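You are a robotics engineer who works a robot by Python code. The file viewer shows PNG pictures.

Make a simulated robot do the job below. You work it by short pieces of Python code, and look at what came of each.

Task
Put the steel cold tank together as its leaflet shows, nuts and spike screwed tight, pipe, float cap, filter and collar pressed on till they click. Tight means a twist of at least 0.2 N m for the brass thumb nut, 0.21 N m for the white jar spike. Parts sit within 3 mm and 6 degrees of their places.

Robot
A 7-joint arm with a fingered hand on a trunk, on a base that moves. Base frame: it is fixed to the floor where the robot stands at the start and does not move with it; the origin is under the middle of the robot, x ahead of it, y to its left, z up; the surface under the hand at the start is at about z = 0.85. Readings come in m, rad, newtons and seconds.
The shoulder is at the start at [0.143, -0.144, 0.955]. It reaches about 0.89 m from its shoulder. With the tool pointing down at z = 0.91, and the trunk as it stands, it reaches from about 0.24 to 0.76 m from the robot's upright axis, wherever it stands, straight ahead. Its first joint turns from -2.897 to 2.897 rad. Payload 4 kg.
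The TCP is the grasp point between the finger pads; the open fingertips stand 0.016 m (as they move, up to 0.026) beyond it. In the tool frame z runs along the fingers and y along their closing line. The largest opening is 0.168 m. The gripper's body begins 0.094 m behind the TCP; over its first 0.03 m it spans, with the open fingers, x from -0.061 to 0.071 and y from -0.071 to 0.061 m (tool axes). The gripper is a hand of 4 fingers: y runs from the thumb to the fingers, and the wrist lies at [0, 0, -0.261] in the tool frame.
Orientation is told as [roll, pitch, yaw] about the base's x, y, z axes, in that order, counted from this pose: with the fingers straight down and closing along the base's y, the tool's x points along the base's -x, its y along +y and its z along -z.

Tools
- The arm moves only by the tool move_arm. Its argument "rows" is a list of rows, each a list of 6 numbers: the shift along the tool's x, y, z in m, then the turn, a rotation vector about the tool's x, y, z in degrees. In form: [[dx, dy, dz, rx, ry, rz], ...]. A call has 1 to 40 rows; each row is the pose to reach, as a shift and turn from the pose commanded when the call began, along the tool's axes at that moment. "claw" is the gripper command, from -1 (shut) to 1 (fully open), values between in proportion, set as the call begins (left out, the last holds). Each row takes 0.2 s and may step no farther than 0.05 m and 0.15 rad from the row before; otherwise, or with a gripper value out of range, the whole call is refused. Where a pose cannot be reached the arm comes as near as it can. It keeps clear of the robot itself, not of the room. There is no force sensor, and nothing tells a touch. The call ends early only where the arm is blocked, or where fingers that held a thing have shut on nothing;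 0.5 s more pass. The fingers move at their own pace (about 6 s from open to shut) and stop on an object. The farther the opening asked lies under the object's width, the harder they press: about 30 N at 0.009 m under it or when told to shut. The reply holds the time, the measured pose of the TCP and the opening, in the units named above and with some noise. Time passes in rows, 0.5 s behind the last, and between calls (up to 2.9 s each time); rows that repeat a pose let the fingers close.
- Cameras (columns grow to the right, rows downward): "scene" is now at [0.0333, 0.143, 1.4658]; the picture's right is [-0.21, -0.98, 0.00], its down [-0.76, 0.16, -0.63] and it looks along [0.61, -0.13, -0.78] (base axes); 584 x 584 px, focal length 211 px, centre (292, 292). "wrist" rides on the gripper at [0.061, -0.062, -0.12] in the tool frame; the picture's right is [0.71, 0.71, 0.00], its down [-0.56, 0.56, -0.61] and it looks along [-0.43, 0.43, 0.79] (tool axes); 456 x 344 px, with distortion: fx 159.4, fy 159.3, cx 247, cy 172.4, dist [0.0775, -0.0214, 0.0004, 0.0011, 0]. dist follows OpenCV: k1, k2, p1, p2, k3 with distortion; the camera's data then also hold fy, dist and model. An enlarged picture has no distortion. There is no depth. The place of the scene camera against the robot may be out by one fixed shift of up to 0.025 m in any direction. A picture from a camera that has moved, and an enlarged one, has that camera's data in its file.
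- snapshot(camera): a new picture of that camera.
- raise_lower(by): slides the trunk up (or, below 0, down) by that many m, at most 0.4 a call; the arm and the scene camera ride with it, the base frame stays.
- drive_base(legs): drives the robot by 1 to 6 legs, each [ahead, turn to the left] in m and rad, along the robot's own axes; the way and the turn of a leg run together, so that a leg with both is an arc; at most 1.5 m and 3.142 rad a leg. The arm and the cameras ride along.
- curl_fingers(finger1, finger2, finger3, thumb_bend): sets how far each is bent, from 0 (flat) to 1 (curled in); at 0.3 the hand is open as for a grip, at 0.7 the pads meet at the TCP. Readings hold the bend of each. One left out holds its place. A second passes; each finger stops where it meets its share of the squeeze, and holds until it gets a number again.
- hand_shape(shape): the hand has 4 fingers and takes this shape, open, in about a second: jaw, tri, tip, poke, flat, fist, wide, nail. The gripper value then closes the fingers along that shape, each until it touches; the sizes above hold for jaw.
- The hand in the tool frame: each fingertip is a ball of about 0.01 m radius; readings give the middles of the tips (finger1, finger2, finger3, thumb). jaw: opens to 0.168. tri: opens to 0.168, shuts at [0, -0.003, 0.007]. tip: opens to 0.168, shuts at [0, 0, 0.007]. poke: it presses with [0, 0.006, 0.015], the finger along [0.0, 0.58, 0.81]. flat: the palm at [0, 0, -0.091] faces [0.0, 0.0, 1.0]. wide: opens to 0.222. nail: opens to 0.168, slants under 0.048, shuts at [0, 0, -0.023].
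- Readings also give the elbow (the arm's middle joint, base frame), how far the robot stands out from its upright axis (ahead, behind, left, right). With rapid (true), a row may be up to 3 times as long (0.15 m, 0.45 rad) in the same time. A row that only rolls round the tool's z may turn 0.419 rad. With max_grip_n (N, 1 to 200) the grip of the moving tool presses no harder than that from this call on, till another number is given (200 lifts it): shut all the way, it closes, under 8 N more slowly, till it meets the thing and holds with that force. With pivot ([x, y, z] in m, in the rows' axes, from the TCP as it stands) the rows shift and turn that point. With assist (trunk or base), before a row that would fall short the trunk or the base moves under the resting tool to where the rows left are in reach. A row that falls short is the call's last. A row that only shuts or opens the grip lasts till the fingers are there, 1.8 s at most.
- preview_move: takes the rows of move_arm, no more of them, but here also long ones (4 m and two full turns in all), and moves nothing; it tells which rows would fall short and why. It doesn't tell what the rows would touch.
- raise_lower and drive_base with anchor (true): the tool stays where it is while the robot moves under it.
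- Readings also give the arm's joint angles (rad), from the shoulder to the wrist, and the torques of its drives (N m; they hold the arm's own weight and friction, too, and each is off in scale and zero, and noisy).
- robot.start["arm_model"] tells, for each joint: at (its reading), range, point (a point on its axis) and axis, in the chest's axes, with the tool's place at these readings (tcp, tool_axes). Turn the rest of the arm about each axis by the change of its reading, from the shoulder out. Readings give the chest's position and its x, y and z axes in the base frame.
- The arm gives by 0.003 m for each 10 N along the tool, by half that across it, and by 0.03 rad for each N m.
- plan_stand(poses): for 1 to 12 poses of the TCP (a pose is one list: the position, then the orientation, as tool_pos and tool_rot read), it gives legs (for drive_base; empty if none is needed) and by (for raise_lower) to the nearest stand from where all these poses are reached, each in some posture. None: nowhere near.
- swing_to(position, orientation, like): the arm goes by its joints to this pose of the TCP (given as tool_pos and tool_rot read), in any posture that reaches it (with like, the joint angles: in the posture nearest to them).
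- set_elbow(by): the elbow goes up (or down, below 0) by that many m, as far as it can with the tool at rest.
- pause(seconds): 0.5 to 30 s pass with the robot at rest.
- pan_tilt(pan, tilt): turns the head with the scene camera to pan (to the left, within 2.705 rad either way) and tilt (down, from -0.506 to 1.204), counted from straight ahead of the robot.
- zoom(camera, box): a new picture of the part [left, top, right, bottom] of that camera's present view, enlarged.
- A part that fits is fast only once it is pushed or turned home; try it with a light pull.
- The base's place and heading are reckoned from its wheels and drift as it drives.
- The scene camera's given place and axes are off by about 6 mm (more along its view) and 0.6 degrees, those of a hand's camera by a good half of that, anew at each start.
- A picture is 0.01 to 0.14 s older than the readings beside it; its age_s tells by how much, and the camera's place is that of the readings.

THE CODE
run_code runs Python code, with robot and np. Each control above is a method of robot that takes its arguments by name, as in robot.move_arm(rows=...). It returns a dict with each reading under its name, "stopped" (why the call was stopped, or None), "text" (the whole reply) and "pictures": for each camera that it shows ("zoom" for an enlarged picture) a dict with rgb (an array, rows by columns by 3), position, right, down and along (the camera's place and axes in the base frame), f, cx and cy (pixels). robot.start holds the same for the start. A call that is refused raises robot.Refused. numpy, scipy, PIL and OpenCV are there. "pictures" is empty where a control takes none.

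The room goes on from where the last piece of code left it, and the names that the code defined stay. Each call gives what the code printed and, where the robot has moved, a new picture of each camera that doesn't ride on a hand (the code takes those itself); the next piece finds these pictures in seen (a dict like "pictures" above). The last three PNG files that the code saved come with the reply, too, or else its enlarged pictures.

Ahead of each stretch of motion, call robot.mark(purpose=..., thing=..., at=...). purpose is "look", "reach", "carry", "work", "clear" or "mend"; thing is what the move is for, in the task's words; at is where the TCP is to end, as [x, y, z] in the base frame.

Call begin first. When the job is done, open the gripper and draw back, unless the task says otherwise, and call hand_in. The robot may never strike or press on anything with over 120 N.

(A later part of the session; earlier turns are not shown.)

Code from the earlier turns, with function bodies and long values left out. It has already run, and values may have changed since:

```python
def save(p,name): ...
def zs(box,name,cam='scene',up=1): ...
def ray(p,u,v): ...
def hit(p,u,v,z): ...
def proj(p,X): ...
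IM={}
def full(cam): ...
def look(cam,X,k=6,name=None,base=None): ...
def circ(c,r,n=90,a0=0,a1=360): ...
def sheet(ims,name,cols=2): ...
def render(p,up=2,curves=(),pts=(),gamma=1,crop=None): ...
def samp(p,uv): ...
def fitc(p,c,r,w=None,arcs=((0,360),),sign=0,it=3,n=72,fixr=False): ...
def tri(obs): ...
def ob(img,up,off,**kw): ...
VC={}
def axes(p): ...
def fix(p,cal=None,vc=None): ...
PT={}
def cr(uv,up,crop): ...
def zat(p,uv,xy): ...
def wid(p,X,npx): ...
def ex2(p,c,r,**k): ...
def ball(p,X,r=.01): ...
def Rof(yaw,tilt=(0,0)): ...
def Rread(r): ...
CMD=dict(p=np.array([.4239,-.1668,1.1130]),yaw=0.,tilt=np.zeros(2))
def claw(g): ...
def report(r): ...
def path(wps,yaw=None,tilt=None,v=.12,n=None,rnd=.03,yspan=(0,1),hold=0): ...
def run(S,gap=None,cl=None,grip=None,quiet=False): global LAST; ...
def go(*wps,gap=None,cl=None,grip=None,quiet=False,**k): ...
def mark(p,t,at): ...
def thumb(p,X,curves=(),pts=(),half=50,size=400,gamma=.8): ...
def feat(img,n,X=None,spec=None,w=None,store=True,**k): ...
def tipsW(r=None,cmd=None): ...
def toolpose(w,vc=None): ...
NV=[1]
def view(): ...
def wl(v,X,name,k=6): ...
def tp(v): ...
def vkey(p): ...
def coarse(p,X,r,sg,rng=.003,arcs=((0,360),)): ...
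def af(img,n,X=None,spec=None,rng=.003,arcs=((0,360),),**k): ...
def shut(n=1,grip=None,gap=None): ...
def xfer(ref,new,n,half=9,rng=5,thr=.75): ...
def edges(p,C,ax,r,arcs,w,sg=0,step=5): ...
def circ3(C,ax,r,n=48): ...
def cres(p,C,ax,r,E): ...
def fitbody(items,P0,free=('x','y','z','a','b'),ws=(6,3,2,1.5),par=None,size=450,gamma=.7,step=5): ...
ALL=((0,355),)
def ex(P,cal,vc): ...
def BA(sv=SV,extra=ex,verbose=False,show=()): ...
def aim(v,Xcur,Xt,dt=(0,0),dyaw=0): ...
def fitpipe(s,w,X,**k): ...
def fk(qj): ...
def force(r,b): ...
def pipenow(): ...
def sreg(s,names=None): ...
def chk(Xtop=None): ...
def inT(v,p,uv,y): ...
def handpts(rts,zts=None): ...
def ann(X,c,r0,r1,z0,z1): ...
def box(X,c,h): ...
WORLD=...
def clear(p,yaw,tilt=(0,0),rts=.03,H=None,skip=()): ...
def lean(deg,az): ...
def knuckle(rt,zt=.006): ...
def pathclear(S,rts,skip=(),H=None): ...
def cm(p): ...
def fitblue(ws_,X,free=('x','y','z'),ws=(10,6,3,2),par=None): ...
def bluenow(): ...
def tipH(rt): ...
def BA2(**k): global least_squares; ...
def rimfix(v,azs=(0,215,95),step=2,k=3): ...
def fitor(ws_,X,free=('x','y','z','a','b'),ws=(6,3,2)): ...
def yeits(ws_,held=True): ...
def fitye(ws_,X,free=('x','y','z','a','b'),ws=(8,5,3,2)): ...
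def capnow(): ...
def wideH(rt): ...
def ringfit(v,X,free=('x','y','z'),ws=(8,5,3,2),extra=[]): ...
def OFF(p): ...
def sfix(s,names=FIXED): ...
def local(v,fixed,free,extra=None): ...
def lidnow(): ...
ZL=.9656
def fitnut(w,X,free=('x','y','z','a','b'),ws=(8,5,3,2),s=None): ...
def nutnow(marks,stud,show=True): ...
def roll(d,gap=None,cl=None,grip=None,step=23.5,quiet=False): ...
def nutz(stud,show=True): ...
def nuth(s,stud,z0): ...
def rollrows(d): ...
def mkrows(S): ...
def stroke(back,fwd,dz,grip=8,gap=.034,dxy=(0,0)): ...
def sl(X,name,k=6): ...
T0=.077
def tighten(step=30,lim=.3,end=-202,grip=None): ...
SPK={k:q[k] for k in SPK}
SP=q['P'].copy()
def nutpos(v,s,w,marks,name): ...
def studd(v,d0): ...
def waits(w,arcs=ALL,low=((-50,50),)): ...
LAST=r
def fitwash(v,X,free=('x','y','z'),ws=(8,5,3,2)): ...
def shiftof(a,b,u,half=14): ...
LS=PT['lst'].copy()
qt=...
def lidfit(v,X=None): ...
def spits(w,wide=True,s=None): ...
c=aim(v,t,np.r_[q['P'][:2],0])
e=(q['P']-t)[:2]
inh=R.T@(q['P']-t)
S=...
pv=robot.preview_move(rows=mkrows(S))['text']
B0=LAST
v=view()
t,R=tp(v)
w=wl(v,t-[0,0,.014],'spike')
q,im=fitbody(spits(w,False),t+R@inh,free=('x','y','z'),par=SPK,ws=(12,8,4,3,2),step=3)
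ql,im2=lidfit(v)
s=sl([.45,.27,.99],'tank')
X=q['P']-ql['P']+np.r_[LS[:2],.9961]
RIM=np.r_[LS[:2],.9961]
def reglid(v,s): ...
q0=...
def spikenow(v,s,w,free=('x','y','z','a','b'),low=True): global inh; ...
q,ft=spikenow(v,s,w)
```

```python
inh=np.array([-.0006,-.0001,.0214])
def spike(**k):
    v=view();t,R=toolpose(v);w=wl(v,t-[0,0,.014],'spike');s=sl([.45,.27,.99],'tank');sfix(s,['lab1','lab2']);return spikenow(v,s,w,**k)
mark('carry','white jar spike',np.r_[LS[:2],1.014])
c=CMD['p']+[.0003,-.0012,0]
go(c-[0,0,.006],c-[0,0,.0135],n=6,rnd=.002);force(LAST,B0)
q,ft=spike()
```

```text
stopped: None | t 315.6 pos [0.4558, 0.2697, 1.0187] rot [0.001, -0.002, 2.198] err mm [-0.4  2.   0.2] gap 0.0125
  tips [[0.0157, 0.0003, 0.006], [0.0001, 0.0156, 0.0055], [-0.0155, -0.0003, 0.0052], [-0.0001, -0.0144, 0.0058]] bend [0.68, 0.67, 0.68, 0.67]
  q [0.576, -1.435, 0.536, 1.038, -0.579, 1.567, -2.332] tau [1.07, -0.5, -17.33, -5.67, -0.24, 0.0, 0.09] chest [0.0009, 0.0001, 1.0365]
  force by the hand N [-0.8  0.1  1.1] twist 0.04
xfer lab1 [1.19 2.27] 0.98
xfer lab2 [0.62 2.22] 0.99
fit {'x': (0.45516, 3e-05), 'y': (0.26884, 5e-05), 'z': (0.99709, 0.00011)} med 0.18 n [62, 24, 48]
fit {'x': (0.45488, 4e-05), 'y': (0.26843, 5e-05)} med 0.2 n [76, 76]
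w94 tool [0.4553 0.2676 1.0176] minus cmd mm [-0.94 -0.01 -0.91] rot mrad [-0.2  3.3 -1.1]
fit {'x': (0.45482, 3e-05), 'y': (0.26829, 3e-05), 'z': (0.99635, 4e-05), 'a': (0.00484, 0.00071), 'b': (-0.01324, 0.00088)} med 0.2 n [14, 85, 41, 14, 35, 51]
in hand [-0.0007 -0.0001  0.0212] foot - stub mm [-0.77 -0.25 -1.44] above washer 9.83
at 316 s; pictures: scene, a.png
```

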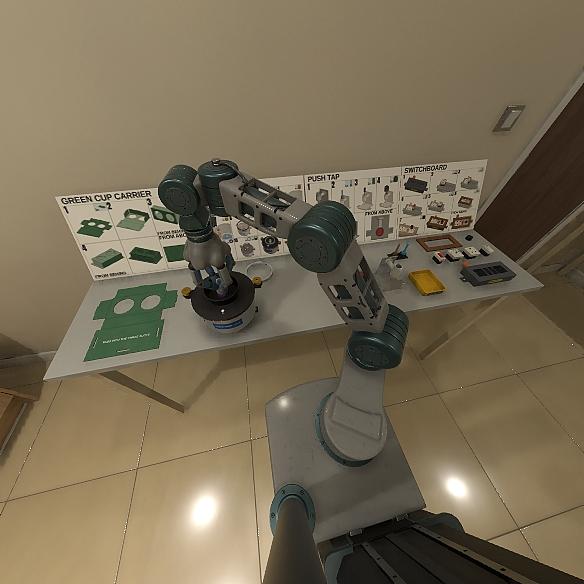

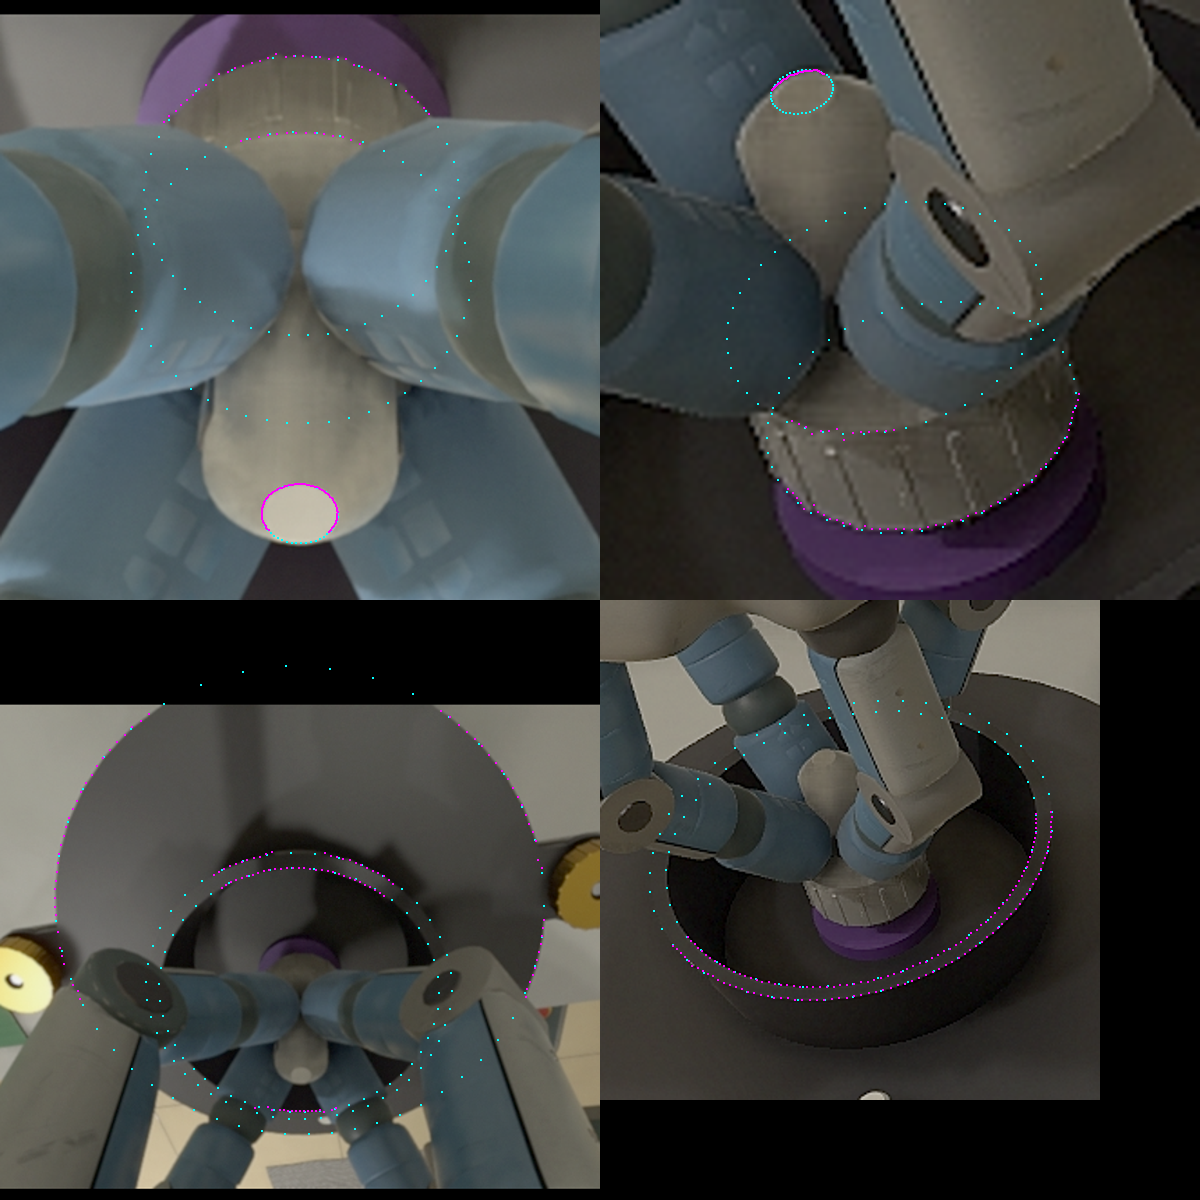

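```python
mark('carry','white jar spike',np.r_[LS[:2],1.013])
go(CMD['p']+[.0006,.0005,-.0045],n=3);force(LAST,B0)
q,ft=spike()
```

```text
stopped: None | t 316.5 pos [0.4553, 0.2702, 1.0156] rot [0.001, -0.002, 2.198] err mm [-1.5  2.   1.6] gap 0.013
  tips [[0.0143, 0.0002, 0.0066], [0.0, 0.0157, 0.0056], [-0.0155, -0.0003, 0.0052], [-0.0001, -0.0144, 0.0058]] bend [0.68, 0.67, 0.68, 0.67]
  q [0.602, -1.459, 0.56, 1.014, -0.588, 1.567, -2.323] tau [1.5, -0.46, -16.05, -4.74, -0.29, 0.38, 0.1] chest [0.0008, 0.0002, 1.0366]
  force by the hand N [-1.5 -1.2 -1.4] twist 0.05
xfer lab1 [1.68 2.1 ] 0.94
xfer lab2 [1.13 1.66] 0.98
fit {'x': (0.45453, 4e-05), 'y': (0.26688, 5e-05), 'z': (0.99614, 0.00011)} med 0.22 n [61, 21, 48]
fit {'x': (0.45485, 4e-05), 'y': (0.26834, 4e-05)} med 0.17 n [75, 76]
w95 tool [0.4559 0.2682 1.0139] minus cmd mm [-0.95  0.05 -0.14] rot mrad [ 1.8  2.1 -1.7]
fit {'x': (0.45542, 3e-05), 'y': (0.26882, 3e-05), 'z': (0.99273, 4e-05), 'a': (0.00491, 0.0007), 'b': (-0.00179, 0.00091)} med 0.2 n [15, 86, 41, 11, 37, 50]
in hand [-0.0007 -0.      0.0211] foot - stub mm [-0.17  0.1  -5.06] above washer 6.22
at 316 s; pictures: scene, a.png
```

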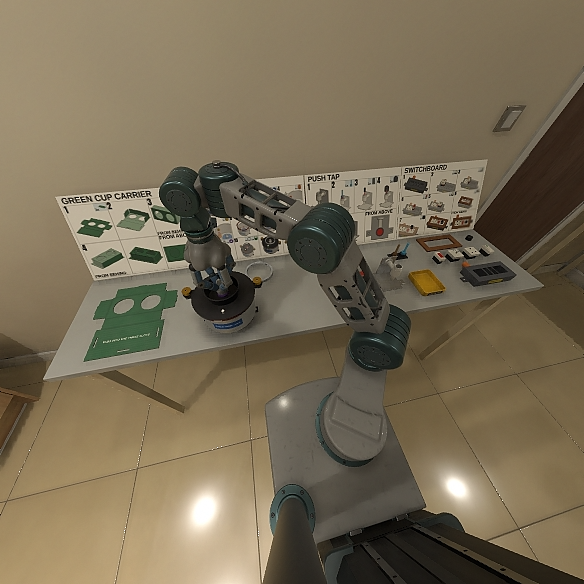

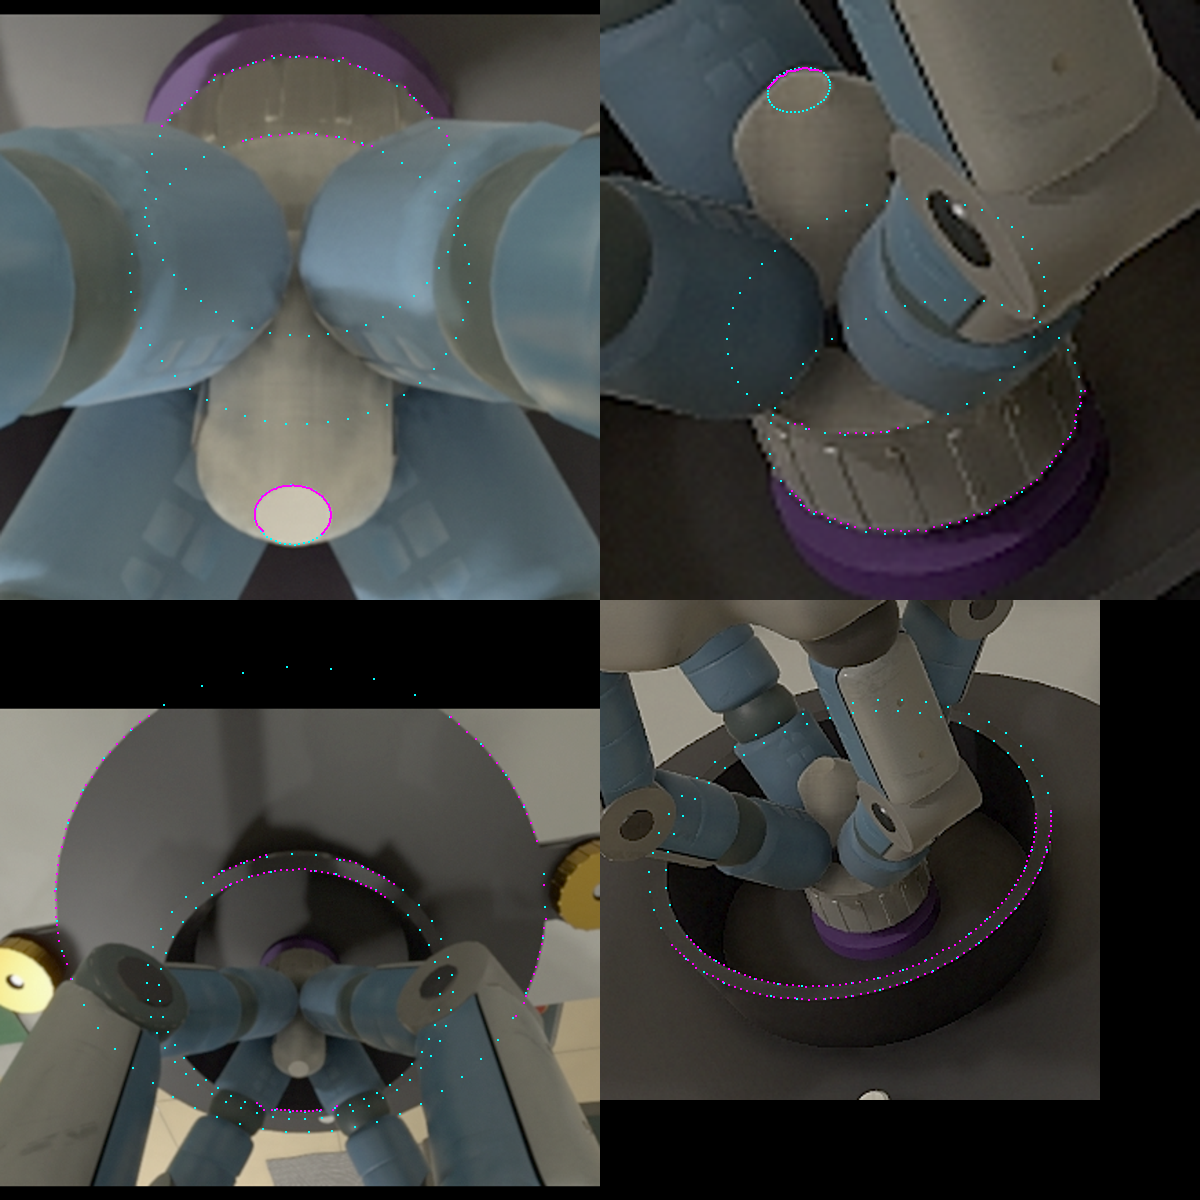

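```python
for d in (-360,-380,-400):print(d,robot.preview_move(rows=rollrows(d))['text'][:100])
d=-380 if robot.preview_move(rows=rollrows(-400))['text'].startswith('every') else -360
def spz(z0):
    v=view();t,R=toolpose(v);s=sl([.45,.27,.99],'tank');sfix(s,['lab1','lab2']);reglid(v,s);t,R=tp(v);w=wl(v,t-[0,0,.016],'spike')
    q,im=fitbody([(w,'t','rt',((-140,140),),0),(w,0,'r',((-20,20),),0),(w,'h','r',((-50,50),),0)],np.r_[LS[:2],z0],free=('x','y','z'),par=SPK,ws=(10,6,4,3,2),step=3,size=600)
    q2,im2=fitbody([(s,'h','r',((-60,60),),0)],np.r_[LS[:2],q['z']],free=('z',),par=SPK,ws=(3,2),step=3,size=600)
    print('gap over washer mm: wrist',round((q['z']-.0161-ZL-.0048)*1e3,2),'scene',round((q2['z']-.0161-ZL-.0048)*1e3,2),'in hand',R.T@(q['P']-t));sheet(im+im2+[render(IM[w],1.6,gamma=.8)],'a.png',3);return q2['z']
mark('work','white jar spike',CMD['p'])
roll(d,step=21);force(LAST,B0);print('out of reach' in LAST['text'],LAST["joints allow a turn about the tool's z of"])
zn=spz(.9912)
```

```text
-360 every row is in reach
fingertips at the last pose, as now bent (base frame): [[0.464, 0.258, 1.007],
-380 every row is in reach
fingertips at the last pose, as now bent (base frame): [[0.459, 0.256, 1.007],
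-400 every row is in reach
fingertips at the last pose, as now bent (base frame): [[0.454, 0.255, 1.007],
stopped: None | t 320.8 pos [0.4551, 0.2695, 1.0121] rot [0.002, 0.001, 1.842] err mm [-1.7  1.3 -1.9] gap 0.0137
  tips [[0.0143, 0.0004, 0.0058], [0.0, 0.0157, 0.0056], [-0.0155, -0.0003, 0.0052], [-0.0003, -0.0152, 0.0066]] bend [0.68, 0.67, 0.68, 0.67]
  q [0.37, -1.487, 0.56, 1.014, 1.292, 1.573, 2.695] tau [0.74, 0.16, -19.08, -5.9, -0.27, -0.33, 0.13] chest [0.0006, 0.0006, 1.0345]
  force by the hand N [1.2 0.3 3.6] twist 0.08
False [0.349, -6.283]
xfer lab1 [0.56 0.4 ] 1.0
xfer lab2 [0.5  0.41] 1.0
fit {'x': (0.45551, 4e-05), 'y': (0.26813, 4e-05), 'z': (0.99617, 0.0001)} med 0.19 n [63, 28, 46]
fit {'x': (0.45471, 4e-05), 'y': (0.26834, 5e-05)} med 0.17 n [75, 76]
w96 tool [0.4557 0.2683 1.0116] minus cmd mm [-1.16  0.14 -2.35] rot mrad [-2.3  1.4 -7.1]
fit {'x': (0.45528, 5e-05), 'y': (0.26907, 3e-05), 'z': (0.9898, 8e-05)} med 0.1 n [85, 14, 31]
fit {'z': (0.99104, 7e-05)} med 0.15 n [41]
gap over washer mm: wrist 3.3 scene 4.54 in hand [-0.0009  0.0001  0.0219]
at 321 s; pictures: scene
```

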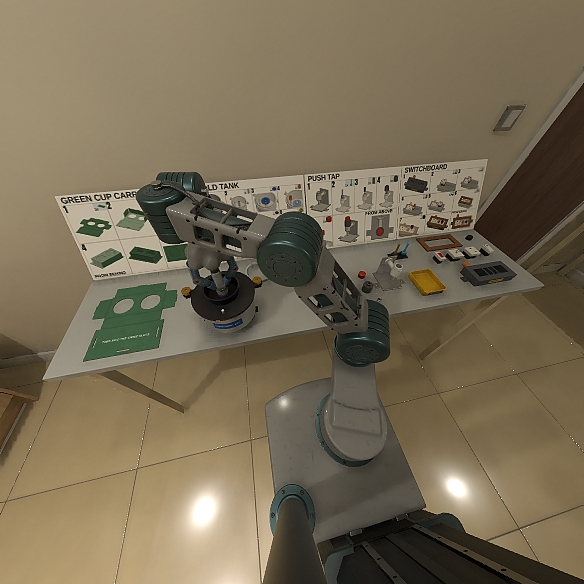

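```python
q,ft=spike()
print(robot.preview_move(rows=rollrows(400))['text'][:100])
```

```text
xfer lab1 [0.56 0.41] 1.0
xfer lab2 [0.5  0.41] 1.0
fit {'x': (0.45556, 4e-05), 'y': (0.26881, 4e-05), 'z': (0.99603, 0.0001)} med 0.19 n [61, 26, 45]
fit {'x': (0.45471, 4e-05), 'y': (0.26834, 5e-05)} med 0.17 n [75, 76]
w97 tool [0.4556 0.2682 1.0117] minus cmd mm [-1.21  0.09 -2.28] rot mrad [-2.3  1.4 -7.1]
fit {'x': (0.45564, 2e-05), 'y': (0.26874, 3e-05), 'z': (0.99085, 5e-05), 'a': (0.00653, 0.00078), 'b': (-0.00301, 0.00078)} med 0.19 n [14, 84, 15, 13, 35, 51]
in hand [-0.0005 -0.0002  0.0209] foot - stub mm [ 0.02  0.03 -6.94] above washer 4.33
every row is in reach
fingertips at the last pose, as now bent (base frame): [[0.468, 0.261, 1.007],
at 321 s; pictures: scene, a.png
```

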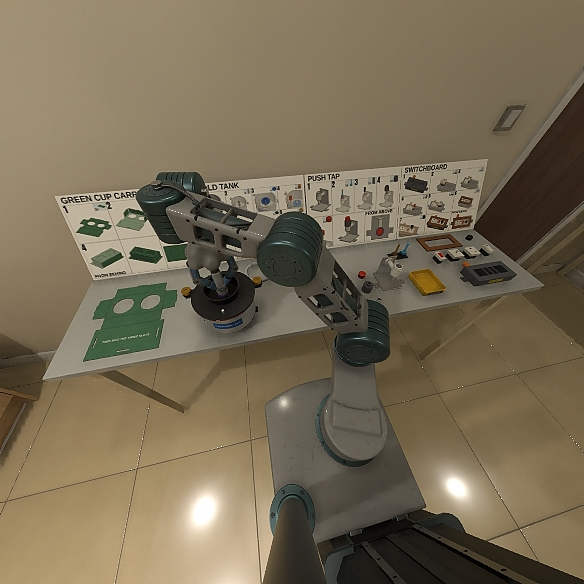

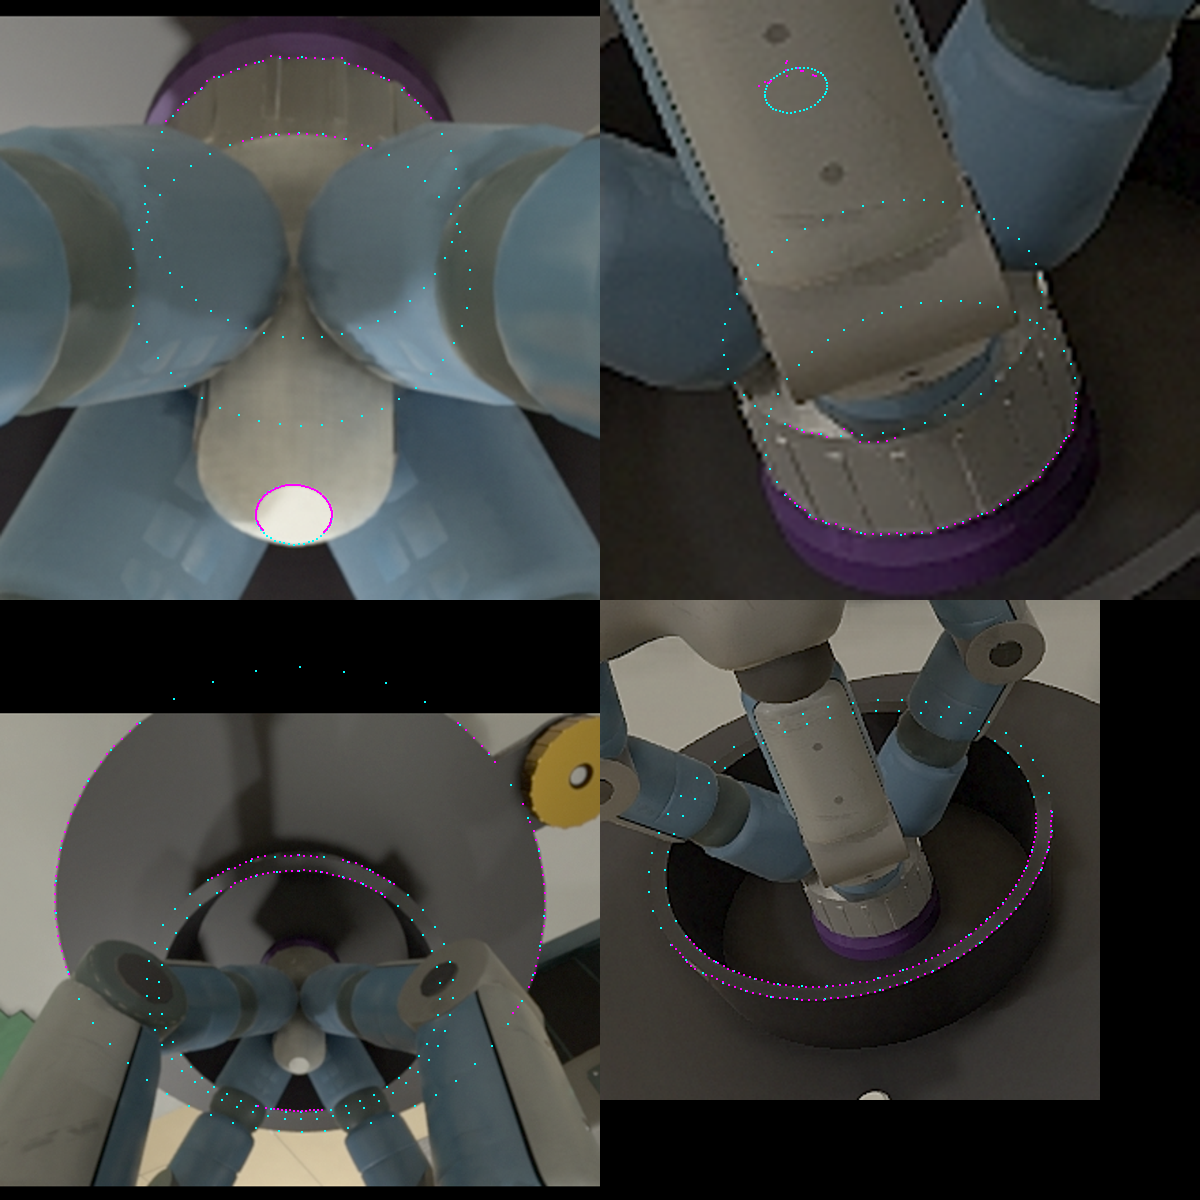

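```python
def screw(d,pitch,step=21,**k):
    n=int(np.ceil(d/step))+1;wgt=np.ones(n);wgt[0]=wgt[-1]=.5;u=np.cumsum(wgt)/wgt.sum();dz=pitch*d/360
    try:return run(np.array([np.r_[CMD['p']-[0,0,dz*x],CMD['yaw']-d*x,CMD['tilt']] for x in u]),**k)
    except robot.Refused as e:
        print('refused',str(e)[:120]);u=np.r_[0,np.arange(1,n)/(n-1)]
        return run(np.array([np.r_[CMD['p']-[0,0,dz/2],CMD['yaw']-8-(d-16)*x,CMD['tilt']] for x in u]+[np.r_[CMD['p']-[0,0,dz],CMD['yaw']-d,CMD['tilt']]]),**k)
def rewind(back,z,grip,gap=.026):
    run(np.r_[CMD['p'][:2],z,CMD['yaw'],CMD['tilt']][None],gap=gap,quiet=True);print('open',LAST['finger_gap'])
    assert LAST['finger_gap']>.021
    r=roll(back,step=21,quiet=True);print('wound back',r['joint angles'],r['finger_gap'],r['joint torques'],r["joints allow a turn about the tool's z of"])
    assert not r['stopped'] and 'out of reach' not in r['text'],r['text']
    run(np.r_[CMD['p'],CMD['yaw'],CMD['tilt']][None],cl=-1,grip=grip,quiet=True);print('gripped',LAST['finger_gap'],LAST['time'])
print([(d,robot.preview_move(rows=rollrows(d))['text'][:22]) for d in (420,440,460,480)])
assert robot.preview_move(rows=rollrows(450))['text'].startswith('every')
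mark('work','white jar spike',np.r_[LS[:2],1.0105])
rewind(430,1.013,10)
d=440 if robot.preview_move(rows=rollrows(-460))['text'].startswith('every') else 425
screw(d,.0019);force(LAST,B0);print(d,'out of reach' in LAST['text'],LAST["joints allow a turn about the tool's z of"])
zn=spz(.9886)
sheet([render(IM['w%d_spike'%NV[0]],1.7,gamma=.8),thumb(fix('s%d_tank'%NV[0]),LS,[],half=70,size=580,gamma=.7)],'a.png')
```

```text
Traceback (most recent call last):
  File "code140", line 13, in <module>
    print([(d,robot.preview_move(rows=rollrows(d))['text'][:22]) for d in (420,440,460,480)])
              ~~~~~~~~~~~~~~~~~~^^^^^^^^^^^^^^^^^^
Refused: -420.0 is not a number from -400 to 400
at 321 s; pictures: none, as the robot has not moved
```

```python
mark('work','white jar spike',np.r_[LS[:2],1.011])
rewind(360,1.013,10)
assert robot.preview_move(rows=rollrows(-365))['text'].startswith('every')
screw(360,.0019);force(LAST,B0);print('out of reach' in LAST['text'],LAST["joints allow a turn about the tool's z of"])
zn=spz(.989)
sheet([render(IM['w%d_spike'%NV[0]],1.7,gamma=.8),thumb(fix('s%d_tank'%NV[0]),LS,[],half=70,size=580,gamma=.7)],'a.png')
```

```text
open 0.0273
wound back [0.429, -1.206, 0.578, 0.997, -1.204, 1.571, -1.442] 0.0275 [1.57, -0.58, -17.01, -5.24, -0.14, 0.12, 0.1] [6.283, -1.745]
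gripped 0.0146 327.6
stopped: None | t 331.8 pos [0.4565, 0.2696, 1.0099] rot [0.002, -0.002, 1.838] err mm [-0.3  1.4 -1.2] gap 0.0141
  tips [[0.0148, -0.0006, 0.0058], [0.0005, 0.0148, 0.0065], [-0.0151, -0.0003, 0.0064], [0.0008, -0.0153, 0.0059]] bend [0.68, 0.67, 0.67, 0.66]
  q [0.461, -1.574, 0.6, 0.969, 1.206, 1.573, 2.78] tau [1.95, 0.33, -19.84, -5.84, -0.16, -0.44, 0.12] chest [-0.0001, 0.0002, 1.0396]
  force by the hand N [ 1.4 -1.4  5.1] twist 0.07
False [0.349, -6.283]
xfer lab1 [3.23 4.24] 0.97
xfer lab2 [2.31 4.21] 0.98
fit {'x': (0.45425, 4e-05), 'y': (0.26829, 5e-05), 'z': (0.99635, 0.0001)} med 0.23 n [62, 26, 48]
fit {'x': (0.45507, 4e-05), 'y': (0.26835, 4e-05)} med 0.14 n [75, 76]
w98 tool [0.4553 0.2682 1.0093] minus cmd mm [-1.51  0.07 -1.8 ] rot mrad [  0.5   3.1 -11.7]
fit {'x': (0.45525, 4e-05), 'y': (0.26914, 3e-05), 'z': (0.98785, 7e-05)} med 0.09 n [83, 14, 33]
fit {'z': (0.98905, 7e-05)} med 0.2 n [41]
gap over washer mm: wrist 1.35 scene 2.55 in hand [-0.0009 -0.0002  0.0214]
at 332 s; pictures: scene, a.png
```

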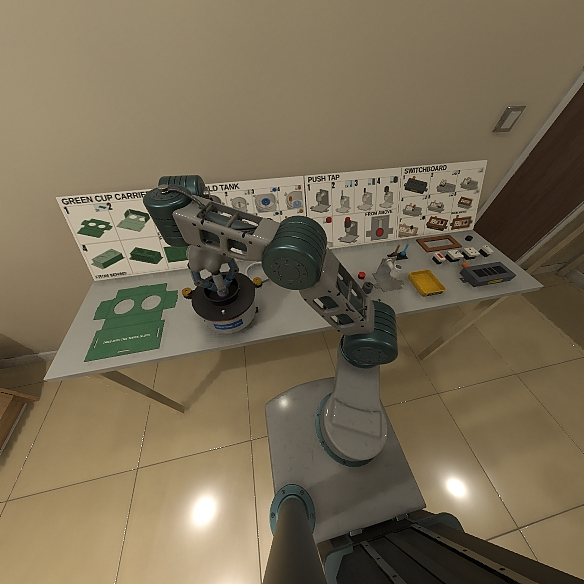

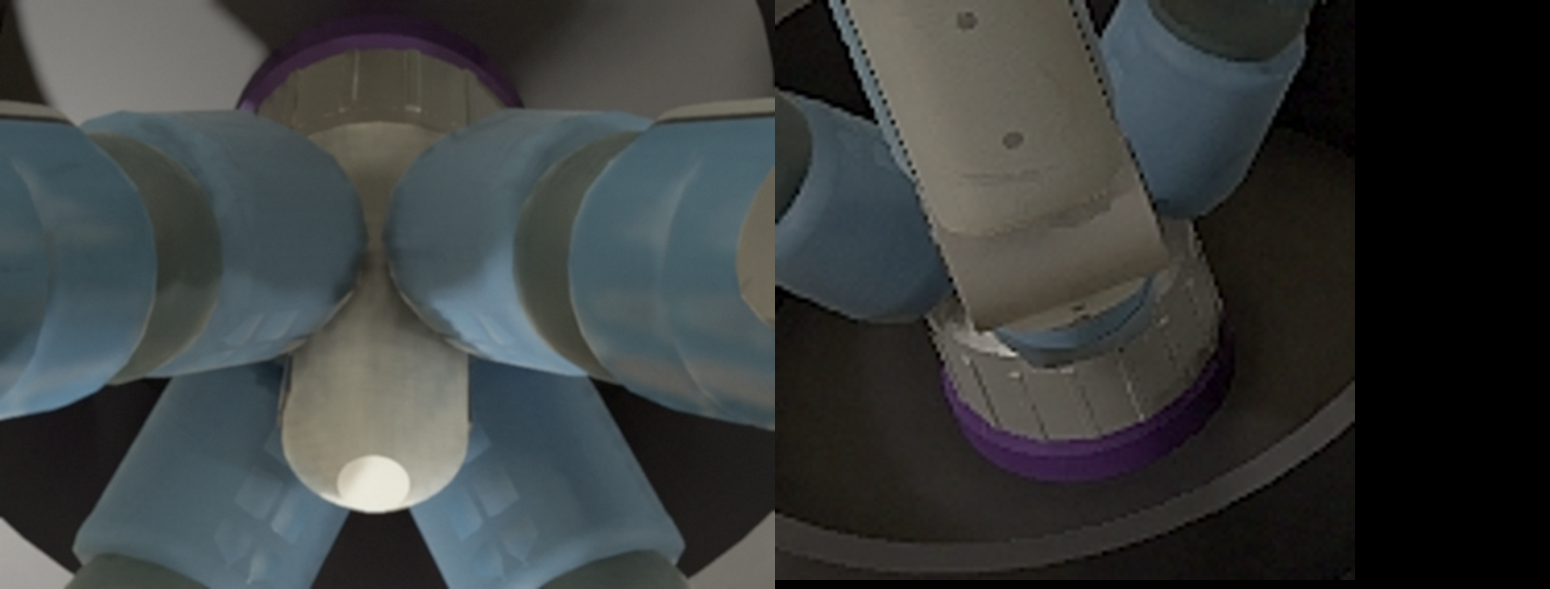

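```python
mark('work','white jar spike',np.r_[LS[:2],1.009])
rewind(330,1.011,10)
screw(310,.002);force(LAST,B0);print('out of reach' in LAST['text'])
zn=spz(.9873)
rewind(290,1.0093,26)
screw(60,.002);print('twist',LAST['joint torques'][6]-T0)
zn=spz(.987);wa='w%d_spike'%NV[0]
if LAST['joint torques'][6]-T0<.2:tighten(step=30,lim=.22,end=-250)
zn=spz(.9866)
sheet([render(IM[wa],1.4,gamma=.8),render(IM['w%d_spike'%NV[0]],1.4,gamma=.8),thumb(fix('s%d_tank'%NV[0]),LS,[],half=70,size=580,gamma=.7)],'a.png',3)
```

```text
open 0.0265
wound back [0.442, -1.22, 0.586, 0.986, -1.204, 1.571, -0.916] 0.026 [1.24, -0.55, -17.48, -5.08, -0.16, 0.15, 0.11] [6.109, -2.269]
gripped 0.011 338.1
stopped: None | t 341.7 pos [0.4567, 0.2691, 1.0096] rot [-0.004, -0.004, 2.191] err mm [-0.1  0.9  0.3] gap 0.0112
  tips [[0.0144, 0.0007, 0.0076], [0.0008, 0.0168, 0.008], [-0.0159, 0.0004, 0.0055], [0.0005, -0.0143, 0.0072]] bend [0.68, 0.67, 0.67, 0.68]
  q [0.588, -1.677, 0.63, 0.935, 0.949, 1.573, 2.658] tau [1.28, 0.29, -19.27, -5.28, -0.08, 0.01, 0.1] chest [-0.0009, -0.0015, 1.0427]
  force by the hand N [ 0.  -1.7  3.4] twist 0.05
False
xfer lab1 [-3.58  2.38] 0.48
xfer lab2 [3.19 7.24] 0.98
fit {'x': (0.45512, 4e-05), 'y': (0.26863, 5e-05), 'z': (0.99676, 0.0001)} med 0.25 n [63, 20, 49]
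fit {'x': (0.45503, 4e-05), 'y': (0.26837, 4e-05)} med 0.13 n [76, 76]
w99 tool [0.4562 0.268  1.008 ] minus cmd mm [-0.66 -0.12 -1.24] rot mrad [ 3.4 -0.5 -7.4]
fit {'x': (0.45521, 5e-05), 'y': (0.26897, 1e-05), 'z': (0.98627, 7e-05)} med 0.07 n [85, 14, 30]
fit {'z': (0.98694, 0.00014)} med 0.47 n [41]
gap over washer mm: wrist -0.23 scene 0.44 in hand [-0.0013  0.0003  0.0218]
open 0.0255
wound back [0.433, -1.21, 0.599, 0.97, -1.262, 1.574, -0.513] 0.0253 [0.5, -0.03, -17.57, -4.79, -0.11, 0.17, 0.1] [5.76, -2.618]
gripped 0.0108 347.7
stopped: None | t 349.0 pos [0.455, 0.2688, 1.0078] rot [-0.001, 0.0, -0.075] err mm [-1.8  0.6 -1.2] gap 0.0114
  tips [[0.0143, -0.0006, 0.0061], [0.0005, 0.0145, 0.0069], [-0.0144, -0.0002, 0.0061], [0.0006, -0.0132, 0.006]] bend [0.68, 0.67, 0.68, 0.67]
  q [0.595, -1.422, 0.602, 0.969, -0.826, 1.573, 0.159] tau [1.48, -0.34, -19.32, -5.87, 0.09, -0.02, 0.25] chest [0.0011, 0.0003, 1.0375]
twist 0.173
xfer lab1 [1.39 2.57] 0.98
xfer lab2 [0.96 2.6 ] 0.98
fit {'x': (0.45624, 4e-05), 'y': (0.26871, 4e-05), 'z': (0.99593, 9e-05)} med 0.22 n [64, 31, 50]
fit {'x': (0.45467, 4e-05), 'y': (0.26839, 5e-05)} med 0.21 n [75, 76]
w100 tool [0.4552 0.2682 1.007 ] minus cmd mm [-1.59  0.09 -1.94] rot mrad [-2.3  1.7 -6. ]
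fit {'x': (0.45475, 7e-05), 'y': (0.26801, 5e-05), 'z': (0.9876, 0.00012)} med 0.18 n [73, 0, 29]
fit {'z': (0.98647, 0.00011)} med 0.47 n [41]
gap over washer mm: wrist 1.1 scene -0.03 in hand [ 0.0004 -0.0002  0.0194]
yaw -34 twist 0.57 tau5 0.61 lag deg 1.23 gap 0.0114 z 1.0077
xfer lab1 [1.65 2.41] 1.0
xfer lab2 [1.18 2.45] 0.99
fit {'x': (0.45588, 3e-05), 'y': (0.26909, 4e-05), 'z': (0.99598, 8e-05)} med 0.14 n [68, 31, 51]
fit {'x': (0.45474, 4e-05), 'y': (0.26835, 4e-05)} med 0.17 n [76, 76]
w101 tool [0.4551 0.2687 1.007 ] minus cmd mm [-1.69  0.51 -1.99] rot mrad [-4.7  0.7 21.4]
fit {'x': (0.45417, 7e-05), 'y': (0.26851, 2e-05), 'z': (0.98789, 0.0001)} med 0.2 n [85, 0, 26]
fit {'z': (0.98653, 0.00012)} med 0.49 n [41]
gap over washer mm: wrist 1.39 scene 0.03 in hand [ 0.0008 -0.0006  0.0191]
at 350 s; pictures: scene, a.png
```

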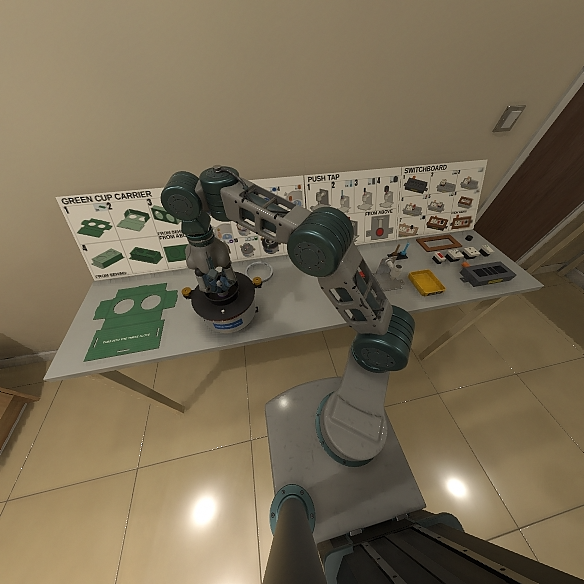

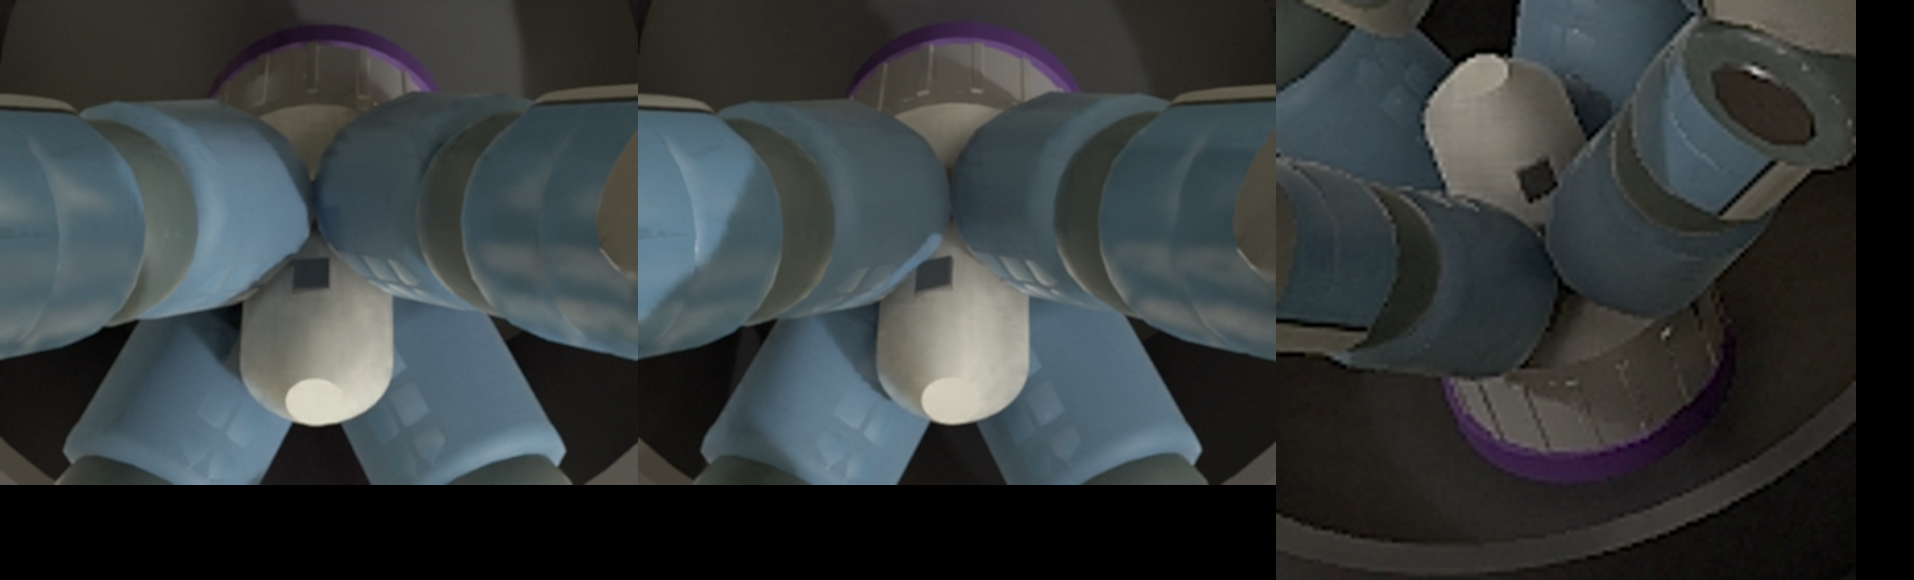

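```python
WORLD['spike']=lambda X:np.minimum(ann(X,LS[:2],0,.017,ZL,.989),ann(X,LS[:2],0,.0085,ZL,1.021))
GR=PT['green'].copy();VN=PT['vnt'].copy()
flatH=lambda rt:handpts([.128,rt,.128,rt],[-.0175,.0065,-.0175,.0065])
print([(y,clear(np.r_[VN[:2],.9895],y,H=flatH(.0185)),clear(np.r_[VN[:2],.9895],y,H=flatH(.025))) for y in (-25,-20,-15,-10,0)])
print([(y,clear(np.r_[GR[:2],.8725],y,H=flatH(.029),skip=('green',))) for y in (-45,-35,-25)])
mark('clear','white jar spike',[.47,.235,1.075])
run(np.r_[CMD['p'],CMD['yaw'],CMD['tilt']][None],gap=.036,grip=20,quiet=True);print(LAST['finger_gap'],LAST['joint torques'])
assert LAST['finger_gap']>.028
S=path([np.r_[CMD['p'][:2],1.065],[.47,.235,1.075]],v=.1,rnd=.02);print(pathclear(S,.027),clear(S[-1,:3],-34,H=handpts([.05]*4,[.016]*4)))
run(S)
mark('reach','green filter',np.r_[GR[:2],.8725])
r=robot.curl_fingers(finger1=0,finger3=0,finger2=.61,thumb_bend=.61);print(r['bend'],r['fingertips'],r['finger_gap'])
S=path([cm(np.r_[GR[:2],1.03]),cm(np.r_[GR[:2],.905])],yaw=-36,v=.13,rnd=.08)
print(len(S),pathclear(S,0,H=flatH(.029)),pathclear(S,0,H=handpts([.07,.029,.07,.029],[.016,.0065,.016,.0065])));pv=robot.preview_move(rows=mkrows(S))['text'];print(pv);assert pv.startswith('every')
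run(S);B0=LAST
v=view();t,R=tp(v);w=wl(v,GR-[0,0,.008],'green');s=sl([.44,.27,.98],'tank');sfix(s,['lab1','lab2'])
sheet([render(fix(w),1.7,[circ(GR,.009,20)]),render(fix(v),1.7),render(fix(s),1.6,[circ(VN,.0033,12),circ(np.r_[LS[:2],1.0207],.003,12)],gamma=.7)],'a.png',2)
```

```text
[(-25, (0.0027, 'lid', 'd1'), (0.0027, 'lid', 'd1')), (-20, (0.0051, 'lid', 'd1'), (0.0052, 'lid', 'd1')), (-15, (0.0027, 'lid', 'd2'), (0.0027, 'lid', 'd2')), (-10, (0.0013, 'lid', 'd2'), (0.0013, 'lid', 'd2')), (0, (0.0006, 'lid', 'd2'), (0.0006, 'lid', 'd2'))]
[(-45, (0.0336, 'leaflet', 'd2')), (-35, (0.0212, 'leaflet', 'd2')), (-25, (0.0115, 'leaflet', 'd2'))]
0.0359 [0.97, -0.39, -17.77, -5.5, -0.17, 0.11, 0.06]
((0.0066, 'spike', 'd0'), 0) (0.032, 'spike', 'd0')
stopped: None | t 352.8 pos [0.4689, 0.2364, 1.0741] rot [-0.004, -0.002, -0.597] err mm [-1.1  1.4 -0.9] gap 0.0359
  tips [[0.0282, 0.0002, 0.0058], [0.0001, 0.0277, 0.0072], [-0.0286, 0.0009, 0.0075], [-0.0001, -0.028, 0.0069]] bend [0.61, 0.61, 0.61, 0.62]
  q [-0.11, -0.564, 0.028, 1.539, -0.251, 1.578, -0.049] tau [1.36, -0.59, -9.93, -5.68, -0.23, 0.16, 0.11] chest [0.0011, 0.0002, 1.0371]
[0.44, 0.61, 0.44, 0.61] [[0.064, 0.0, 0.0105], [0.0001, 0.0277, 0.0072], [-0.0633, -0.0001, 0.0103], [-0.0001, -0.028, 0.0069]] 0.055
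19 ((0.0225, 'green', 'd3'), 18) ((0.0225, 'green', 'd3'), 18)
every row is in reach
fingertips at the last pose, as now bent (base frame): [[0.543, -0.078, 0.895], [0.612, -0.093, 0.899], [0.646, -0.153, 0.895], [0.579, -0.138, 0.899]]
stopped: None | t 358.4 pos [0.5955, -0.117, 0.9051] rot [0.001, -0.004, -0.624] err mm [-1.7 -0.6 -0.9] gap 0.114
  tips [[0.1229, 0.0006, -0.0138], [0.0001, 0.0277, 0.0072], [-0.1234, 0.0, -0.0123], [-0.0001, -0.028, 0.0069]] bend [0.05, 0.61, 0.06, 0.61]
  q [0.524, -0.442, 0.349, 1.723, 0.003, 1.068, -1.03] tau [0.61, -0.23, -14.51, -5.39, -0.18, 0.03, 0.07] chest [0.0011, -0.0, 1.0378]
w102 tool [ 0.5952 -0.1161  0.9051] minus cmd mm [-2.01  0.32 -0.93] rot mrad [-2.5 -1.3  2.1]
xfer lab1 [1.47 2.85] 0.98
xfer lab2 [1.01 2.93] 0.98
at 358 s; pictures: scene, a.png
```

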